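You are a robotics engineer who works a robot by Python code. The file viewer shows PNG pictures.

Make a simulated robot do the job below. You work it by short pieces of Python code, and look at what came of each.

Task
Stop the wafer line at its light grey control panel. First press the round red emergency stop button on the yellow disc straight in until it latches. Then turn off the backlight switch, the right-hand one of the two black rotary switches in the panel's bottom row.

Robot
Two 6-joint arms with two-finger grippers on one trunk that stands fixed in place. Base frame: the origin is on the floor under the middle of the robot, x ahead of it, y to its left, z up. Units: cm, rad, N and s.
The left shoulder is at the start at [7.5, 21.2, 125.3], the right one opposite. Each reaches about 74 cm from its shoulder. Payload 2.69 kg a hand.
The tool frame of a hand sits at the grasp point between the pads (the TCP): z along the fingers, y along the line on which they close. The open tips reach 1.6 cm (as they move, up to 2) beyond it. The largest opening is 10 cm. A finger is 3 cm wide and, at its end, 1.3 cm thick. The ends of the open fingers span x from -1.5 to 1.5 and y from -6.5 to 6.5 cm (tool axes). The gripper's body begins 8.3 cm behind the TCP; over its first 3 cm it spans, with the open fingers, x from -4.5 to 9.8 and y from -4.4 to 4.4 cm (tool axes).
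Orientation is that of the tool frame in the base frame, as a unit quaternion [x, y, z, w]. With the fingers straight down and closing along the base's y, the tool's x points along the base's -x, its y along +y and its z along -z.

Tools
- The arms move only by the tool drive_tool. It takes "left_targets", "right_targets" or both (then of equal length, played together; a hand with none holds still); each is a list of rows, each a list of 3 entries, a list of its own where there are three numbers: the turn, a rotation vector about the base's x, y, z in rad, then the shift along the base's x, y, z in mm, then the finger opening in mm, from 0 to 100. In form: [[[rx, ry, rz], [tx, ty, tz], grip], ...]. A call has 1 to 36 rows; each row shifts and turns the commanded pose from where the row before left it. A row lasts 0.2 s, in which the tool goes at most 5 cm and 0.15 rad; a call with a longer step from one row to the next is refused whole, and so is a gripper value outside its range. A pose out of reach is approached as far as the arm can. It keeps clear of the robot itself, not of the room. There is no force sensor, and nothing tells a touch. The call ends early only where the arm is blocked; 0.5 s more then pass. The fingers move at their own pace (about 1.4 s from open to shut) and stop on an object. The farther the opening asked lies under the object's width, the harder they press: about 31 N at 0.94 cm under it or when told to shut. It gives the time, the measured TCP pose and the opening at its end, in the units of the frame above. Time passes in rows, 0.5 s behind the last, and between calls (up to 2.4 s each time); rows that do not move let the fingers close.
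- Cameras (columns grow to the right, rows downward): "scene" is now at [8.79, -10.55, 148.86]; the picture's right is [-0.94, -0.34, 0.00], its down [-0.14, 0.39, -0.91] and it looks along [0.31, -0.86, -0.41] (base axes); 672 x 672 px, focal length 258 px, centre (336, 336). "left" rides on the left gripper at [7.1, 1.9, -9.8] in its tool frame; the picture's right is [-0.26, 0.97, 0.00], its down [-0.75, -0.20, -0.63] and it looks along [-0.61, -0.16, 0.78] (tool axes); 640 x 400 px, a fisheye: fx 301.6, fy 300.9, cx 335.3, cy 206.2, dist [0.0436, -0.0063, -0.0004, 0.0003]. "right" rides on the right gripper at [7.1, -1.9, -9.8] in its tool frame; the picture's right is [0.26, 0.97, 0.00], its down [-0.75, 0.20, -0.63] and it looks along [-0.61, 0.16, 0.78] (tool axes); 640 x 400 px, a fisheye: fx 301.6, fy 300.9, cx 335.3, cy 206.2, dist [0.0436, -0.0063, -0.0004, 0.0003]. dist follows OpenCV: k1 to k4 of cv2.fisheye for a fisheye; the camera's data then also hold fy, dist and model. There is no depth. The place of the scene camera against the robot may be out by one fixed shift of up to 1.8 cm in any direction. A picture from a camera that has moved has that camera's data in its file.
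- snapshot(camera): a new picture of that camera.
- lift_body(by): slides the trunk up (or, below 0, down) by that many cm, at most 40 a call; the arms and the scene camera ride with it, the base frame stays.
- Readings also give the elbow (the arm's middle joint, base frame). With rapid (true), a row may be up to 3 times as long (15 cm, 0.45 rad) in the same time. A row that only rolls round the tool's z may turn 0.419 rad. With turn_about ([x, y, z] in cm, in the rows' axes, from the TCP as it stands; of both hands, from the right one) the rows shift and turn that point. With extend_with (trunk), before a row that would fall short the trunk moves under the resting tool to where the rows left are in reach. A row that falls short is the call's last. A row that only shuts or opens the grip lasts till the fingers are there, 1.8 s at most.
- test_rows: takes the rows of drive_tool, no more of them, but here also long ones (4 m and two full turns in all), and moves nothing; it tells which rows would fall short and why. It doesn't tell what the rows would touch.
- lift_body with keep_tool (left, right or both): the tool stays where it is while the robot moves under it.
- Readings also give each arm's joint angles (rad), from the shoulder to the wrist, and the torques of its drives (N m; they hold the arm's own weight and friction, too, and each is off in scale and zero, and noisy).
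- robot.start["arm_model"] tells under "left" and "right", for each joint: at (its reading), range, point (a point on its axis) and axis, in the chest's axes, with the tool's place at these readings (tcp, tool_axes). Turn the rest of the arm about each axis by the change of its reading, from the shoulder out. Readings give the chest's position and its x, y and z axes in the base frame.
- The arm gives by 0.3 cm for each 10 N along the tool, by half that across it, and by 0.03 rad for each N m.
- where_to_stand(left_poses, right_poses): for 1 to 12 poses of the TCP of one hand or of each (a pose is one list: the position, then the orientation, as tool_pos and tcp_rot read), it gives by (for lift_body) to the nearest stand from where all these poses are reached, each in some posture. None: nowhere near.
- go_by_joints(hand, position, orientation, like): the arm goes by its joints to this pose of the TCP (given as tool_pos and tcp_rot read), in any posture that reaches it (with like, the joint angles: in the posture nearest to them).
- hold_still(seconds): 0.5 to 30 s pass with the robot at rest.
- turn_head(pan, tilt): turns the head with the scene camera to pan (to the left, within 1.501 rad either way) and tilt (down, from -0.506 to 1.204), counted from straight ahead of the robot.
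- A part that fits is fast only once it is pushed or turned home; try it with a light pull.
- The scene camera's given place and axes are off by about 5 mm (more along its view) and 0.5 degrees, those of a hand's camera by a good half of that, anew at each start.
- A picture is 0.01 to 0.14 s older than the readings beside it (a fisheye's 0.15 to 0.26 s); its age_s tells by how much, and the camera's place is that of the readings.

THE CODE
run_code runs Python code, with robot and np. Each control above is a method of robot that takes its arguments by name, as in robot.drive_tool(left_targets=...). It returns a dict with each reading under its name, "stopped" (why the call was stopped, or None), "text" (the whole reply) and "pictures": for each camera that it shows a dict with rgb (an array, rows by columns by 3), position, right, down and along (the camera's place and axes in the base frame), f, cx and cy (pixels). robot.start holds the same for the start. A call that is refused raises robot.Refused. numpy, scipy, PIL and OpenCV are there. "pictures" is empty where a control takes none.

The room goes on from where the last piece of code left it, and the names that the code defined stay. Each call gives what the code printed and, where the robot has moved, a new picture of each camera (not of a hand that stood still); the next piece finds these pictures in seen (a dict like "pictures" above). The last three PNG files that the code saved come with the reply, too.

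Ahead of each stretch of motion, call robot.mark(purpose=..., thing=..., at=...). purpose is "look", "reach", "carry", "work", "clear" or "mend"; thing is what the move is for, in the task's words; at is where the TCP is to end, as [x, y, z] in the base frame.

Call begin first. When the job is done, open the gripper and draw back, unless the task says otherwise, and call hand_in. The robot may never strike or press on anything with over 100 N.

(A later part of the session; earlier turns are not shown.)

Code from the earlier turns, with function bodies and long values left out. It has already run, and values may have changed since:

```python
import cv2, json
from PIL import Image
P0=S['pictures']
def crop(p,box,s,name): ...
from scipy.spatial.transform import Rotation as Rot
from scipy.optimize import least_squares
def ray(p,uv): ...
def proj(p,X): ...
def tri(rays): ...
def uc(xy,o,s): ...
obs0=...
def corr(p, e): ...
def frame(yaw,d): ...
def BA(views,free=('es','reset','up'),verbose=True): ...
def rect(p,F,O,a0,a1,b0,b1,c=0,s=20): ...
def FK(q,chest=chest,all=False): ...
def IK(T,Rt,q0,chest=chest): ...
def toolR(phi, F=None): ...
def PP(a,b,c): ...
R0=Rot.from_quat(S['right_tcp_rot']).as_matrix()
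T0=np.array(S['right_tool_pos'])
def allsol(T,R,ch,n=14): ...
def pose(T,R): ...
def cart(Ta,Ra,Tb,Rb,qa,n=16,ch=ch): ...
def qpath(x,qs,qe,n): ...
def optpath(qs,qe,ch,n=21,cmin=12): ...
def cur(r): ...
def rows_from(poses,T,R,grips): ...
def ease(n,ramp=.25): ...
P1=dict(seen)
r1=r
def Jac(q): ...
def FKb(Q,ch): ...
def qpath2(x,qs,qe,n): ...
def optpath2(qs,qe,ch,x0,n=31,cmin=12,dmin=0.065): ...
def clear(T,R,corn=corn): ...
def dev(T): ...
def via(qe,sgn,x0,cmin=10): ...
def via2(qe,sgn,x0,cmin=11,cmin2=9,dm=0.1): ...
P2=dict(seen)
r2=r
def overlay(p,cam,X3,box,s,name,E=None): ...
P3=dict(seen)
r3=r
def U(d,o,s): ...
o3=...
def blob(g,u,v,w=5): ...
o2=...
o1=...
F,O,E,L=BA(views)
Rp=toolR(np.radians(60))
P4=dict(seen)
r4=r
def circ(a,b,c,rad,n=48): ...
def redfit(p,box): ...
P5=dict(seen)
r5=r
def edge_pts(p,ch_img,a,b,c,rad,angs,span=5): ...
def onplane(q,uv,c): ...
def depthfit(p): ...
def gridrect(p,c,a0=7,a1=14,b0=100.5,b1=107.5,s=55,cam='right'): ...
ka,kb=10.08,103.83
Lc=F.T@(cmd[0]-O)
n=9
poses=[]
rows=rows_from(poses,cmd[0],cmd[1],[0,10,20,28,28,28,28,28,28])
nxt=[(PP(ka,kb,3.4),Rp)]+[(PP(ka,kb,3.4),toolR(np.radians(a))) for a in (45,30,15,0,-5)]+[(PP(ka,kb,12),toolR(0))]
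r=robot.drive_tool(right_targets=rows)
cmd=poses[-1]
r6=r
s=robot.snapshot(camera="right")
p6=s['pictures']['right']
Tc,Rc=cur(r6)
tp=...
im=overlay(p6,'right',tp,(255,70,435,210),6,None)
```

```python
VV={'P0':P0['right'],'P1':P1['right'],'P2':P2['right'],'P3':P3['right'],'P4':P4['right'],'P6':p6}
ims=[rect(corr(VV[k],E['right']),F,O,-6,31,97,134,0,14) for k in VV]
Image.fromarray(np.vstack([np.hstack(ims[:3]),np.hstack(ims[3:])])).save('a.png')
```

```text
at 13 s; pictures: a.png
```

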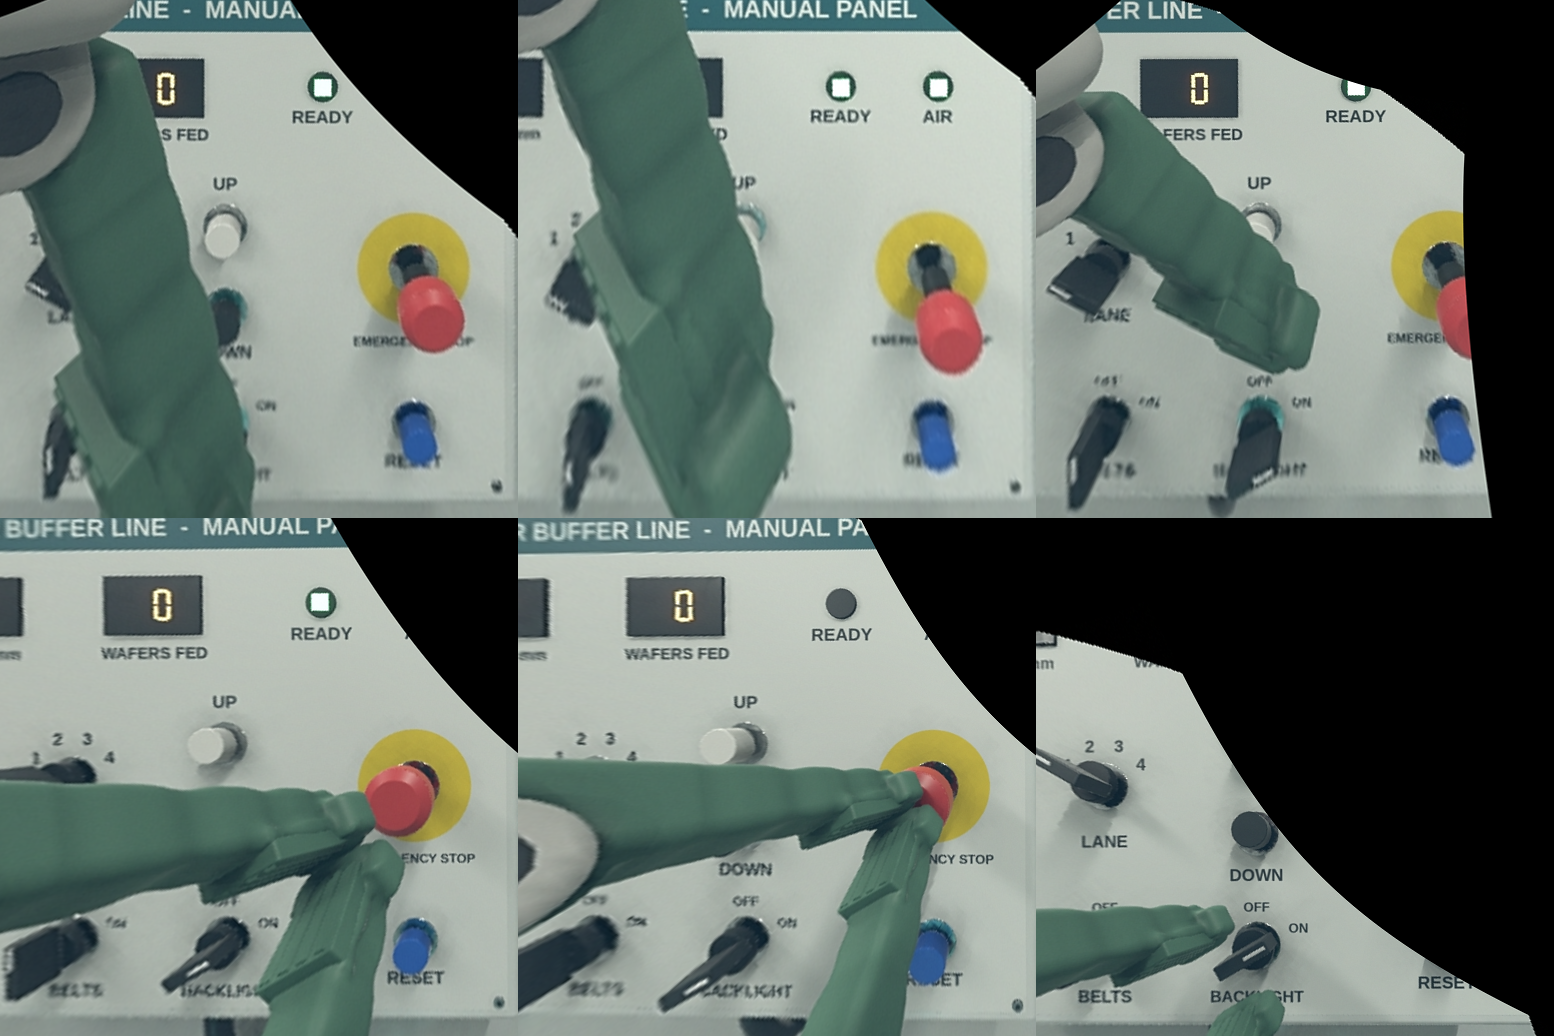

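```python
print({k:v for k,v in s.items() if k!='pictures'}, p6['age_s'])
# camera mount from the start reading
pc=P0['right'];Rcam=np.stack([pc['right'],pc['down'],pc['along']],1)
Mr=R0.T@Rcam;Mt=R0.T@(pc['position']-T0);print(Mt,Mr)
def tcp_of(p):
    R=np.stack([p['right'],p['down'],p['along']],1)@Mr.T
    return p['position']-R@np.array([7.1,-1.9,-9.8]),R
for nm,p,rr in (('P1',P1['right'],r1),('P2',P2['right'],r2),('P3',P3['right'],r3),('P4',P4['right'],r4),('P5',P5['right'],r5),('P6',p6,r6)):
    T,R=tcp_of(p);print(nm,F.T@(T-O),F.T@(cur(rr)[0]-O),F.T@(FK(np.array(rr['right_joint angles']),np.array(rr['chest position']))[0]-O),Rot.from_matrix(R@cur(rr)[1].T).as_rotvec())
```

```text
{'stopped': None, 'text': 'taken', 'taken': ''} 0.257
[ 7.06  -1.75  -9.742] [[ 0.259 -0.749 -0.61 ]
 [ 0.966  0.201  0.163]
 [ 0.    -0.632  0.775]]
P1 [  8.455 139.952  28.609] [  8.5   139.94   28.602] [  8.58  139.869  28.665] [-0.002  0.002 -0.001]
P2 [ 10.52  122.627  18.075] [ 10.674 122.66   18.295] [ 10.697 122.591  18.19 ] [-0.002  0.001 -0.001]
P3 [ 23.838 115.186  12.452] [ 23.864 115.05   12.493] [ 23.913 115.082  12.497] [-0.001 -0.002 -0.003]
P4 [ 23.629 115.066   5.859] [ 23.575 114.87    5.942] [ 23.709 114.685   5.95 ] [-0.001 -0.001 -0.001]
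P5 [ 23.654 114.761   8.716] [ 23.64  114.65    8.517] [ 23.687 114.616   8.626] [-0.001 -0.    -0.002]
P6 [ 10.03  103.757   6.447] [ 10.2   103.74    6.355] [  9.977 103.65    6.472] [-0.    -0.004 -0.002]
at 13 s; pictures: none, as the robot has not moved
```

```python
sR=30;A0,A1,B0,B1=-22,32,97,135
RI={k:cv2.cvtColor(rect(corr(VV[k],E['right']),F,O,A0,A1,B0,B1,0,sR),cv2.COLOR_RGB2GRAY).astype(np.float32) for k in VV}
def ab(px,py): return (-6+px/14,134-py/14)
feats={'READY':('P3',ab(321,116),(2.5,.9),['P0','P1','P2','P4']),'UP':('P3',ab(224,184),(1.2,.9),['P0','P2','P4']),
 'FED':('P3',ab(193,135),(1.2,.8),['P0','P2','P4']),'DOWN':('P6',ab(220,357),(2.1,.7),['P4']),'OFF':('P6',ab(220,389),(1.2,.55),['P2','P4']),
 'ON':('P6',ab(262,410),(1.0,.6),['P0','P2','P3','P4']),'n3':('P6',ab(82,228),(.7,.7),['P3','P4']),'n2':('P6',ab(53,228),(.7,.7),['P3','P4']),'n4':('P6',ab(105,246),(.7,.7),['P3']),
 'BELTS':('P6',ab(69,479),(2.2,.7),['P3','P4']),'STOP':('P3',ab(459,340),(1.3,.6),['P4']),'RES':('P6',ab(398,466),(1.2,.6),['P3'])}
ob={k:{} for k in VV}
for nm,(ref,(a,b),(ha,hb),others) in feats.items():
    cx,cy=int(round((a-A0)*sR)),int(round((B1-b)*sR));w,h=int(ha*sR),int(hb*sR);m=24
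    tpl=cv2.GaussianBlur(RI[ref],(0,0),2)[cy-h:cy+h+1,cx-w:cx+w+1]
    ob[ref][nm]=proj(corr(VV[ref],E['right']),PP(A0+cx/sR,B1-cy/sR,0))
    for k in others:
        cc=cv2.matchTemplate(cv2.GaussianBlur(RI[k],(0,0),2)[cy-h-m:cy+h+m+1,cx-w-m:cx+w+m+1],tpl,cv2.TM_CCOEFF_NORMED);_,mx,_,(ix,iy)=cv2.minMaxLoc(cc)
        print(nm,k,round(mx,2),round((ix-m)/sR,2),round(-(iy-m)/sR,2),end=' | ')
        if mx>.7: ob[k][nm]=proj(corr(VV[k],E['right']),PP(A0+(cx+ix-m)/sR,B1-(cy+iy-m)/sR,0))
    print()
ob['P6'].update(U({'f_mark':(519,367),'f_end':(442,619)},(255,70),6)); ob['P4'].update(U({'f_mark':(463,670),'f_end':(378,838)},(290,280),15))
ob['P3'].update(U({'f_end':(658,527)},(235,215),8))
ob['P0'].update(obs0['right']);ob['P1'].update(o1);ob['P2'].update(o2);ob['P3'].update(o3)
ob['P4']['sBR']=blob(np.asarray(P4['right']['rgb']).astype(float).mean(2),535,215,7)
views2=[('scene',P0['scene'],obs0['scene']),('left',P0['left'],obs0['left'])]+[('right',VV[k],ob[k]) for k in VV]
def BA2(views,free=('es','reset','up')):
    names=sorted({k for _,_,o in views for k in o});names=[k for k in names if sum(k in o for _,_,o in views)>1]
    cams=['scene','right','left'];nv=len(views)
    x0=[np.radians(135.44),-77.04]+sum([list(E[c]) for c in cams],[])+[0]*(6*nv)
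    for k in names:
        c,p,o=[v for v in views if k in v[2]][-1]
        x0+=list(L[k]) if k in L else list(onplane(corr(p,E[c]),o[k],2.85 if k.startswith('f_') else 0))
    def un(x): return (*frame(x[0],x[1]),{c:x[2+6*i:8+6*i] for i,c in enumerate(cams)},x[20:20+6*nv].reshape(nv,6),dict(zip(names,x[20+6*nv:].reshape(-1,3))))
    def res(x):
        F,O,E,V,L=un(x);r=[]
        for (c,p,o),v in zip(views,V):
            ks=[k for k in o if k in L];q=corr(p,E[c]+v)
            r+=list(((proj(q,O+np.array([L[k] for k in ks])@F.T)-np.array([o[k] for k in ks]))/np.array([[0.45 if k not in('disc','up') else 1.2] for k in ks])).ravel())
        r+=list((V/np.array([.1]*3+[.002]*3)).ravel())
        for c in cams: r+=list(E[c][:3]/(0.9 if c=='scene' else 0.25))+list(E[c][3:]/(0.008 if c=='scene' else 0.005))
        r+=[L[k][2]/(0.02 if k[:2] not in('d1','d2') else 0.2) for k in names if k not in free and not k.startswith('f_')]
        return np.array(r)
    s=least_squares(res,np.array(x0),x_scale='jac',max_nfev=30);print('cost',s.cost,len(s.fun)-len(x0),np.degrees(s.x[0]),s.x[1]);return un(s.x)
F2,O2,E2,V2,L2=BA2(views2);print(E2);print(V2)
for k in('f_mark','f_end','OFF','ON','DOWN','es','disc'): print(k,L2[k],F.T@(O2+F2@L2[k]-O))
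# switch in the tool's frame of the newest picture
qq=corr(p6,V2[-1]);Tt,Rt=tcp_of(qq)
for k in('f_mark','f_end','OFF'): print(k,Rt.T@(O2+F2@L2[k]-Tt))
print(F2.T@(Tt-O2),F2.T@Rt)
```

```text
READY P0 0.99 0.07 -0.1 | READY P1 0.98 0.1 -0.03 | READY P2 0.98 -0.13 -0.03 | READY P4 0.99 0.17 -0.07 | 
UP P0 0.99 0.03 0.0 | UP P2 0.99 -0.1 0.07 | UP P4 0.99 0.2 -0.03 | 
FED P0 0.99 0.07 0.0 | FED P2 0.98 -0.07 0.03 | FED P4 0.99 0.27 -0.03 | 
DOWN P4 0.94 0.5 0.4 | 
OFF P2 0.87 0.27 0.53 | OFF P4 0.93 0.5 0.4 | 
ON P0 0.88 0.27 0.3 | ON P2 0.92 0.23 0.53 | ON P3 0.93 0.43 0.37 | ON P4 0.93 0.47 0.37 | 
n3 P3 0.97 0.33 0.5 | n3 P4 0.97 0.67 0.53 | 
n2 P3 0.97 0.3 0.5 | n2 P4 0.97 0.7 0.57 | 
n4 P3 0.97 0.33 0.47 | 
BELTS P3 0.87 0.5 0.43 | BELTS P4 0.84 0.67 0.53 | 
STOP P4 0.99 0.03 -0.07 | 
RES P3 0.94 0.37 0.37 | 
cost 45.319922571882294 170 135.32497524053971 -76.98173612507469
{'scene': array([ 0.332,  0.151, -1.141,  0.   ,  0.003,  0.004]), 'right': array([ 0.161,  0.137,  0.216, -0.009, -0.004, -0.004]), 'left': array([ 0.297,  0.032, -0.282, -0.   , -0.005,  0.002])}
[[ 0.004  0.002 -0.014  0.     0.     0.   ]
 [ 0.047  0.005 -0.045 -0.    -0.001  0.   ]
 [-0.044  0.034  0.059  0.    -0.001 -0.001]
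 [ 0.003  0.069  0.016 -0.     0.    -0.001]
 [ 0.02  -0.081 -0.015 -0.     0.001  0.002]
 [ 0.021  0.086  0.1   -0.002  0.001  0.002]
 [-0.014  0.115  0.106 -0.001 -0.    -0.003]
 [ 0.04  -0.2   -0.231  0.002 -0.002 -0.   ]]
f_mark [ 11.03  104.355   3.068] [ 11.184 104.355   3.148]
f_end [  8.828 103.043   2.947] [  8.982 103.043   3.022]
OFF [ 10.211 106.6    -0.001] [ 10.371 106.6     0.076]
ON [ 13.222 105.081  -0.003] [ 13.382 105.081   0.081]
DOWN [ 10.213 108.913   0.001] [ 10.374 108.913   0.079]
es [ 23.756 114.894   4.662] [ 23.907 114.894   4.768]
disc [ 23.882 115.048  -0.001] [ 24.042 115.048   0.105]
f_mark [0.984 0.129 3.335]
f_end [-1.58   0.159  3.462]
OFF [ 1.408 -2.22   6.407]
[ 10.123 103.972   6.405] [[ 0.865  0.502 -0.003]
 [ 0.502 -0.865  0.   ]
 [-0.002 -0.002 -1.   ]]
at 13 s; pictures: none, as the robot has not moved
```

```python
Lc=F.T@(cmd[0]-O); tgt=Lc+np.array([-0.01,-0.135,-2.95])
poses=[(PP(*(Lc+(tgt-Lc)*np.array([min(1,2*s),min(1,2*s),s]))),Rp) for s in ease(5,.35)]
poses.append(poses[-1])
rows=rows_from(poses,cmd[0],cmd[1],[28,28,28,22,22,0])
robot.mark(purpose="reach",thing="backlight switch",at=[float(v) for v in poses[-1][0]])
r=robot.drive_tool(right_targets=rows); print(r['text']); cmd=poses[-1]
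Tc,Rc=cur(r); print(F.T@(Tc-O),F.T@Rc,tgt)
```

```text
t: 15.8
left_tool_pos: [27.11, 28.68, 139.81]
left_tcp_rot: [0.001, 1.0, 0.0, 0.0]
left_opening: 10.02
left_joint angles: [0.286, 2.466, 0.0, 1.89, -0.634, 1.588, -2.861]
left_joint torques: [3.05, 6.33, 0.05, -3.09, 0.86, 0.08, -0.05]
left_elbow: [5.53, 39.29, 157.61]
right_tool_pos: [45.55, -58.83, 103.65]
right_tcp_rot: [0.434, -0.558, 0.701, -0.097]
right_opening: 0.88
right_joint angles: [-0.014, 0.651, 0.0, 1.011, -1.627, -0.593, 0.361]
right_joint torques: [3.58, 8.23, 0.04, 2.59, 0.21, -0.51, 0.01]
right_elbow: [9.49, -38.8, 112.05]
right joints allow a turn about the tool's z of: [2.618, -3.316]
trunk travel left (down, up): [-90.9, 3.1]
chest position: [-0.07, 0.06, 135.06]
chest axes: [[1.0, 0.0003, -0.0002], [-0.0003, 1.0, -0.0003], [0.0002, 0.0003, 1.0]]
head pan, tilt: [-1.227, 0.424]
[  9.962 103.65    3.305] [[ 0.866  0.5   -0.005]
 [ 0.5   -0.866  0.001]
 [-0.004 -0.004 -1.   ]] [ 10.07  103.695   3.65 ]
at 16 s; pictures: scene, right
```

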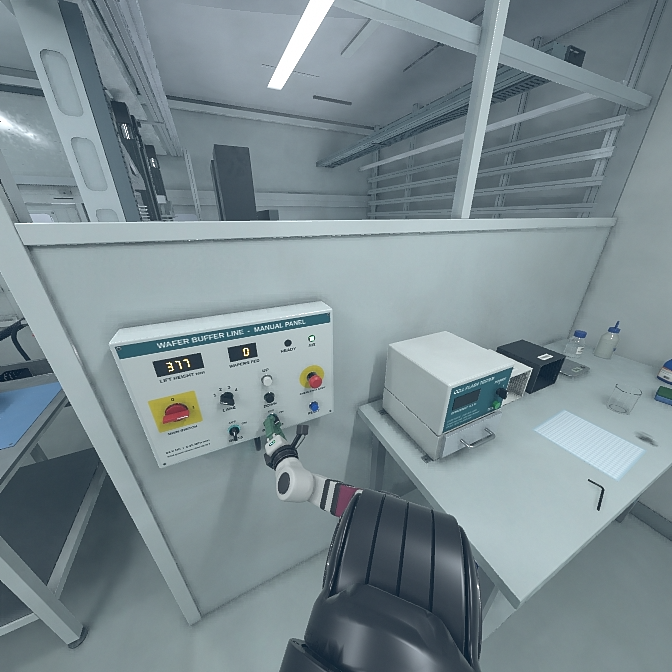

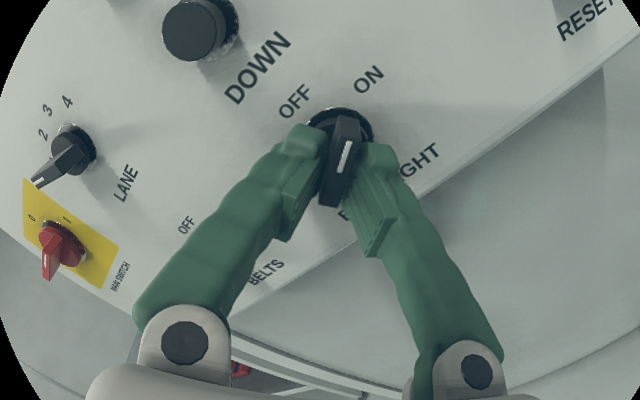

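```python
poses=[(cmd[0],toolR(np.radians(60*(1-s)))) for s in ease(9,.25)]
rows=rows_from(poses,cmd[0],cmd[1],[0]*len(poses))
print([round(np.linalg.norm(x[0]),3) for x in rows],robot.test_rows(right_targets=rows)['text'])
robot.mark(purpose="work",thing="backlight switch",at=[float(v) for v in poses[-1][0]])
r=robot.drive_tool(right_targets=rows); print(r['text']); cmd=poses[-1]
Tc,Rc=cur(r); print(F.T@(Tc-O),F.T@Rc)
```

```text
[np.float64(0.034), np.float64(0.103), np.float64(0.155), np.float64(0.155), np.float64(0.155), np.float64(0.155), np.float64(0.155), np.float64(0.103), np.float64(0.034)] every row is in reach
t: 17.9
left_tool_pos: [26.89, 28.51, 139.94]
left_tcp_rot: [0.001, 1.0, 0.001, 0.001]
left_opening: 10.02
left_joint angles: [0.29, 2.463, 0.0, 1.89, -0.637, 1.592, -2.857]
left_joint torques: [3.66, 5.56, 0.06, -3.02, 0.84, 0.08, -0.04]
left_elbow: [5.96, 39.07, 157.6]
right_tool_pos: [45.11, -59.25, 103.4]
right_tcp_rot: [0.657, -0.272, 0.65, 0.269]
right_opening: 0.88
right_joint angles: [-0.012, 0.646, 0.0, 1.009, -1.604, -0.593, -0.709]
right_joint torques: [8.35, 8.53, 0.06, 6.37, -0.61, -0.49, -0.13]
right_elbow: [9.09, -38.65, 111.81]
right joints allow a turn about the tool's z of: [3.665, -2.269]
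trunk travel left (down, up): [-90.9, 3.1]
chest position: [-0.18, -0.13, 135.08]
chest axes: [[1.0, -0.0015, 0.0014], [0.0015, 1.0, 0.0015], [-0.0014, -0.0015, 1.0]]
head pan, tilt: [-1.227, 0.424]
[ 10.57  103.4     3.324] [[ 0.     1.     0.007]
 [ 1.    -0.    -0.011]
 [-0.011  0.007 -1.   ]]
at 18 s; pictures: scene, right
```

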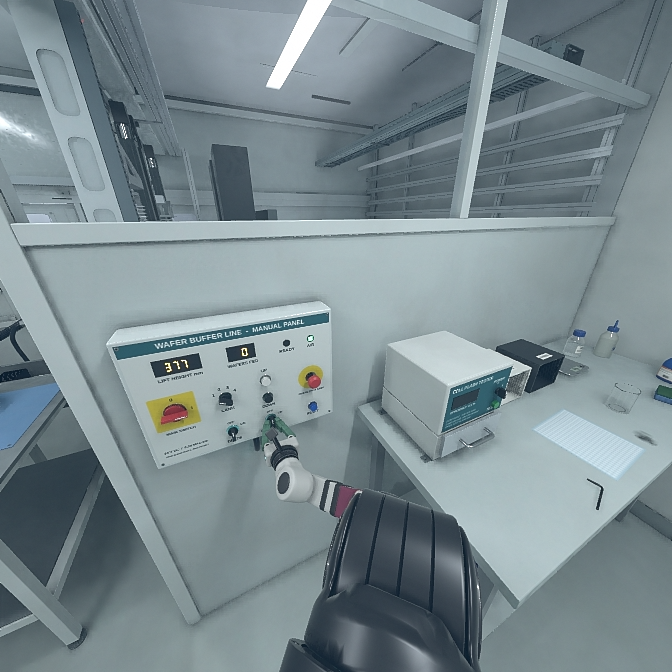

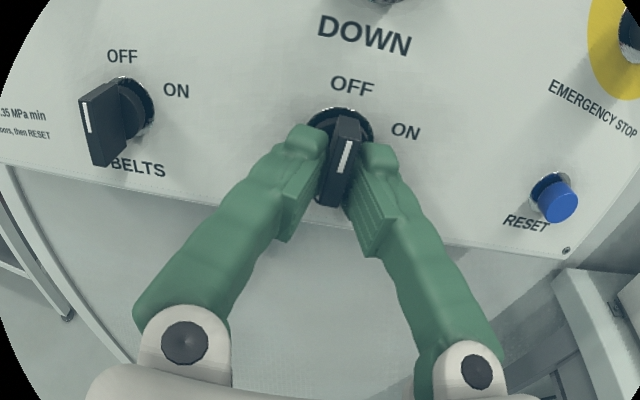

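```python
Lc=F.T@(cmd[0]-O)
poses=[cmd]+[(PP(Lc[0],Lc[1],Lc[2]+12.5*s),cmd[1]) for s in ease(8,.35)]
rows=rows_from(poses,cmd[0],cmd[1],[32,32,32,45,60,80,100,100,100])
t=robot.test_rows(right_targets=rows);print(t['text'])
if 'every row is in reach' in t['text']:
    robot.mark(purpose="clear",thing="backlight switch",at=[float(v) for v in poses[-1][0]])
    r=robot.drive_tool(right_targets=rows); print(r['text']); cmd=poses[-1]
    Tc,Rc=cur(r); print(F.T@(Tc-O),F.T@Rc)
```

```text
every row is in reach
t: 20.7
left_tool_pos: [27.16, 28.72, 139.95]
left_tcp_rot: [0.001, 1.0, 0.0, 0.0]
left_opening: 10.02
left_joint angles: [0.286, 2.466, 0.0, 1.89, -0.635, 1.59, -2.861]
left_joint torques: [3.45, 5.54, -0.01, -3.02, 0.86, 0.07, -0.03]
left_elbow: [5.82, 39.29, 157.88]
right_tool_pos: [36.35, -50.1, 103.53]
right_tcp_rot: [0.655, -0.269, 0.652, 0.27]
right_opening: 9.99
right_joint angles: [-0.351, 0.461, 0.0, 1.506, -1.548, -0.735, -0.974]
right_joint torques: [2.01, 5.57, 0.2, 4.02, -0.33, -0.61, 0.03]
right_elbow: [-1.01, -33.59, 110.23]
right joints allow a turn about the tool's z of: [3.84, -1.92]
trunk travel left (down, up): [-90.9, 3.1]
chest position: [0.05, -0.06, 135.06]
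chest axes: [[1.0, 0.0, -0.0001], [0.0, 1.0, 0.0], [0.0001, 0.0, 1.0]]
head pan, tilt: [-1.227, 0.424]
[ 10.196 103.53   15.986] [[-0.003  1.     0.005]
 [ 1.     0.003 -0.003]
 [-0.003  0.005 -1.   ]]
at 21 s; pictures: scene, right
```

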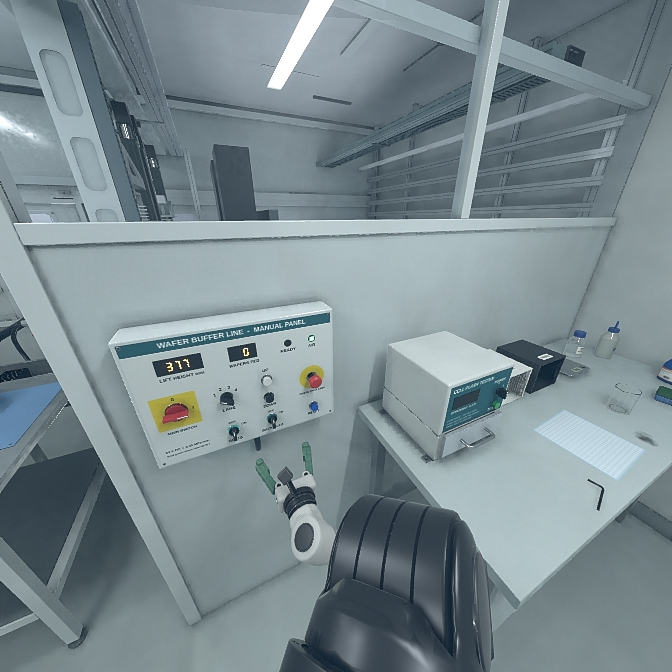

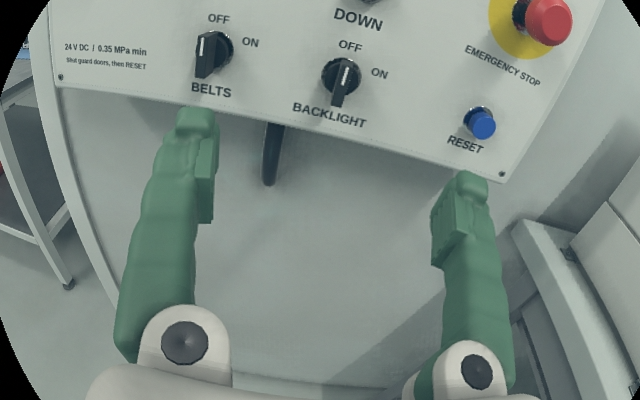

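```python
P7=dict(seen)
a=rect(corr(P3['scene'],E['scene']),F,O,-21,32,97,137,0,14);b=rect(corr(P7['scene'],E['scene']),F,O,-21,32,97,137,0,14)
Image.fromarray(np.hstack([a,b])).save('a.png')
Image.fromarray(rect(corr(P7['right'],E['right']),F,O,-6,31,98,120,2.9,32)).save('b.png')
overlay(P7['right'],'right',circ(23.53,114.86,4.63,1.4,24)+circ(23.53,114.86,3.85,1.4,12),(480,0,590,70),9,'c.png');
```

```text
at 21 s; pictures: a.png, b.png, c.png
```

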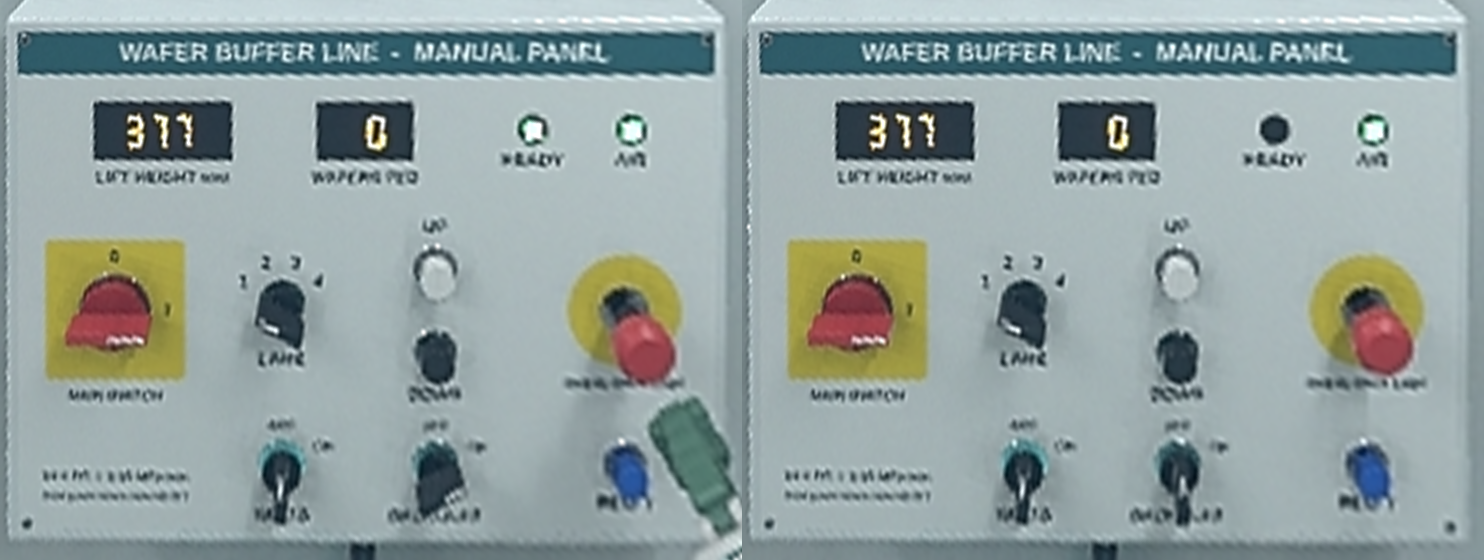

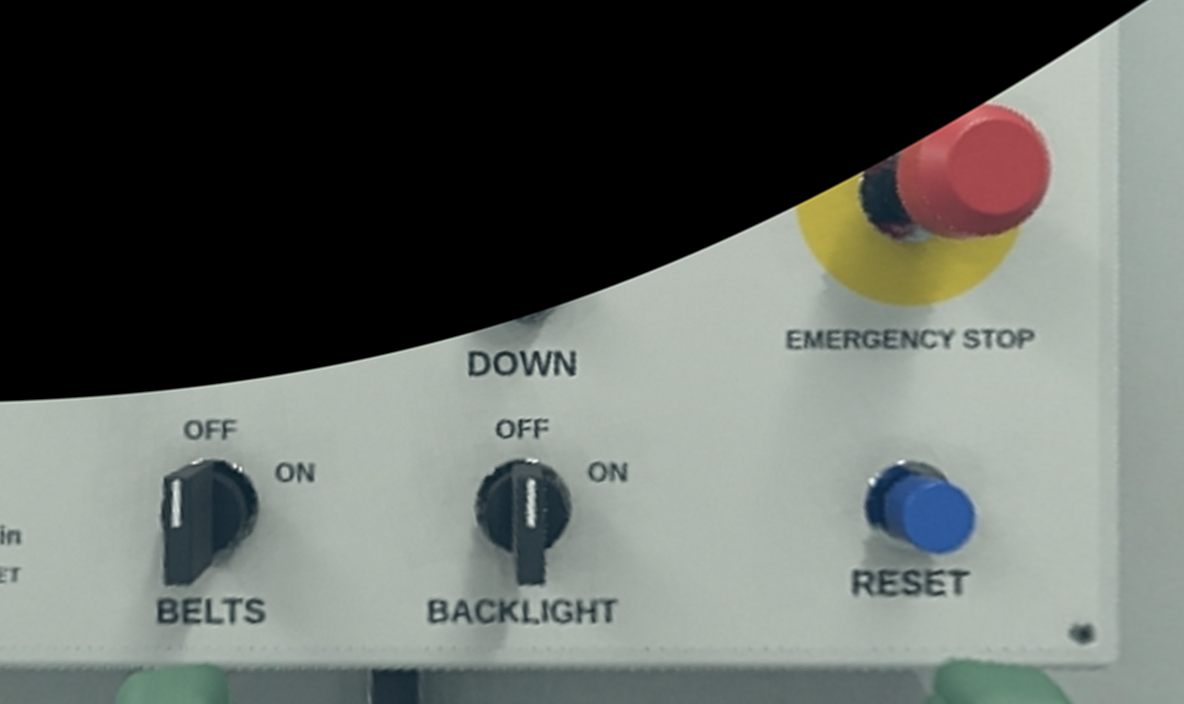

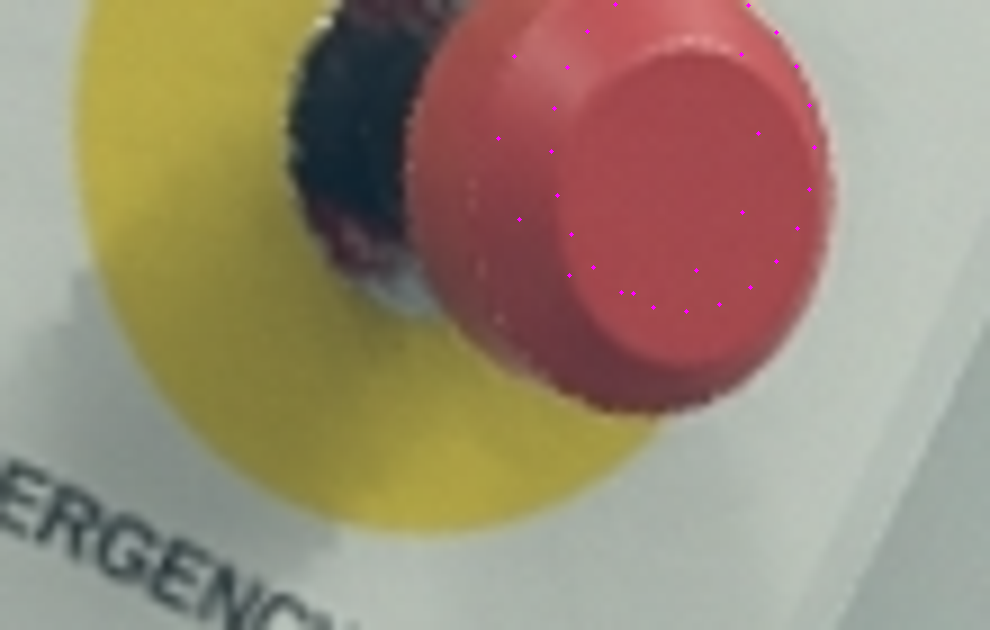

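Request:
hand_in()

```text
Handed in.
```

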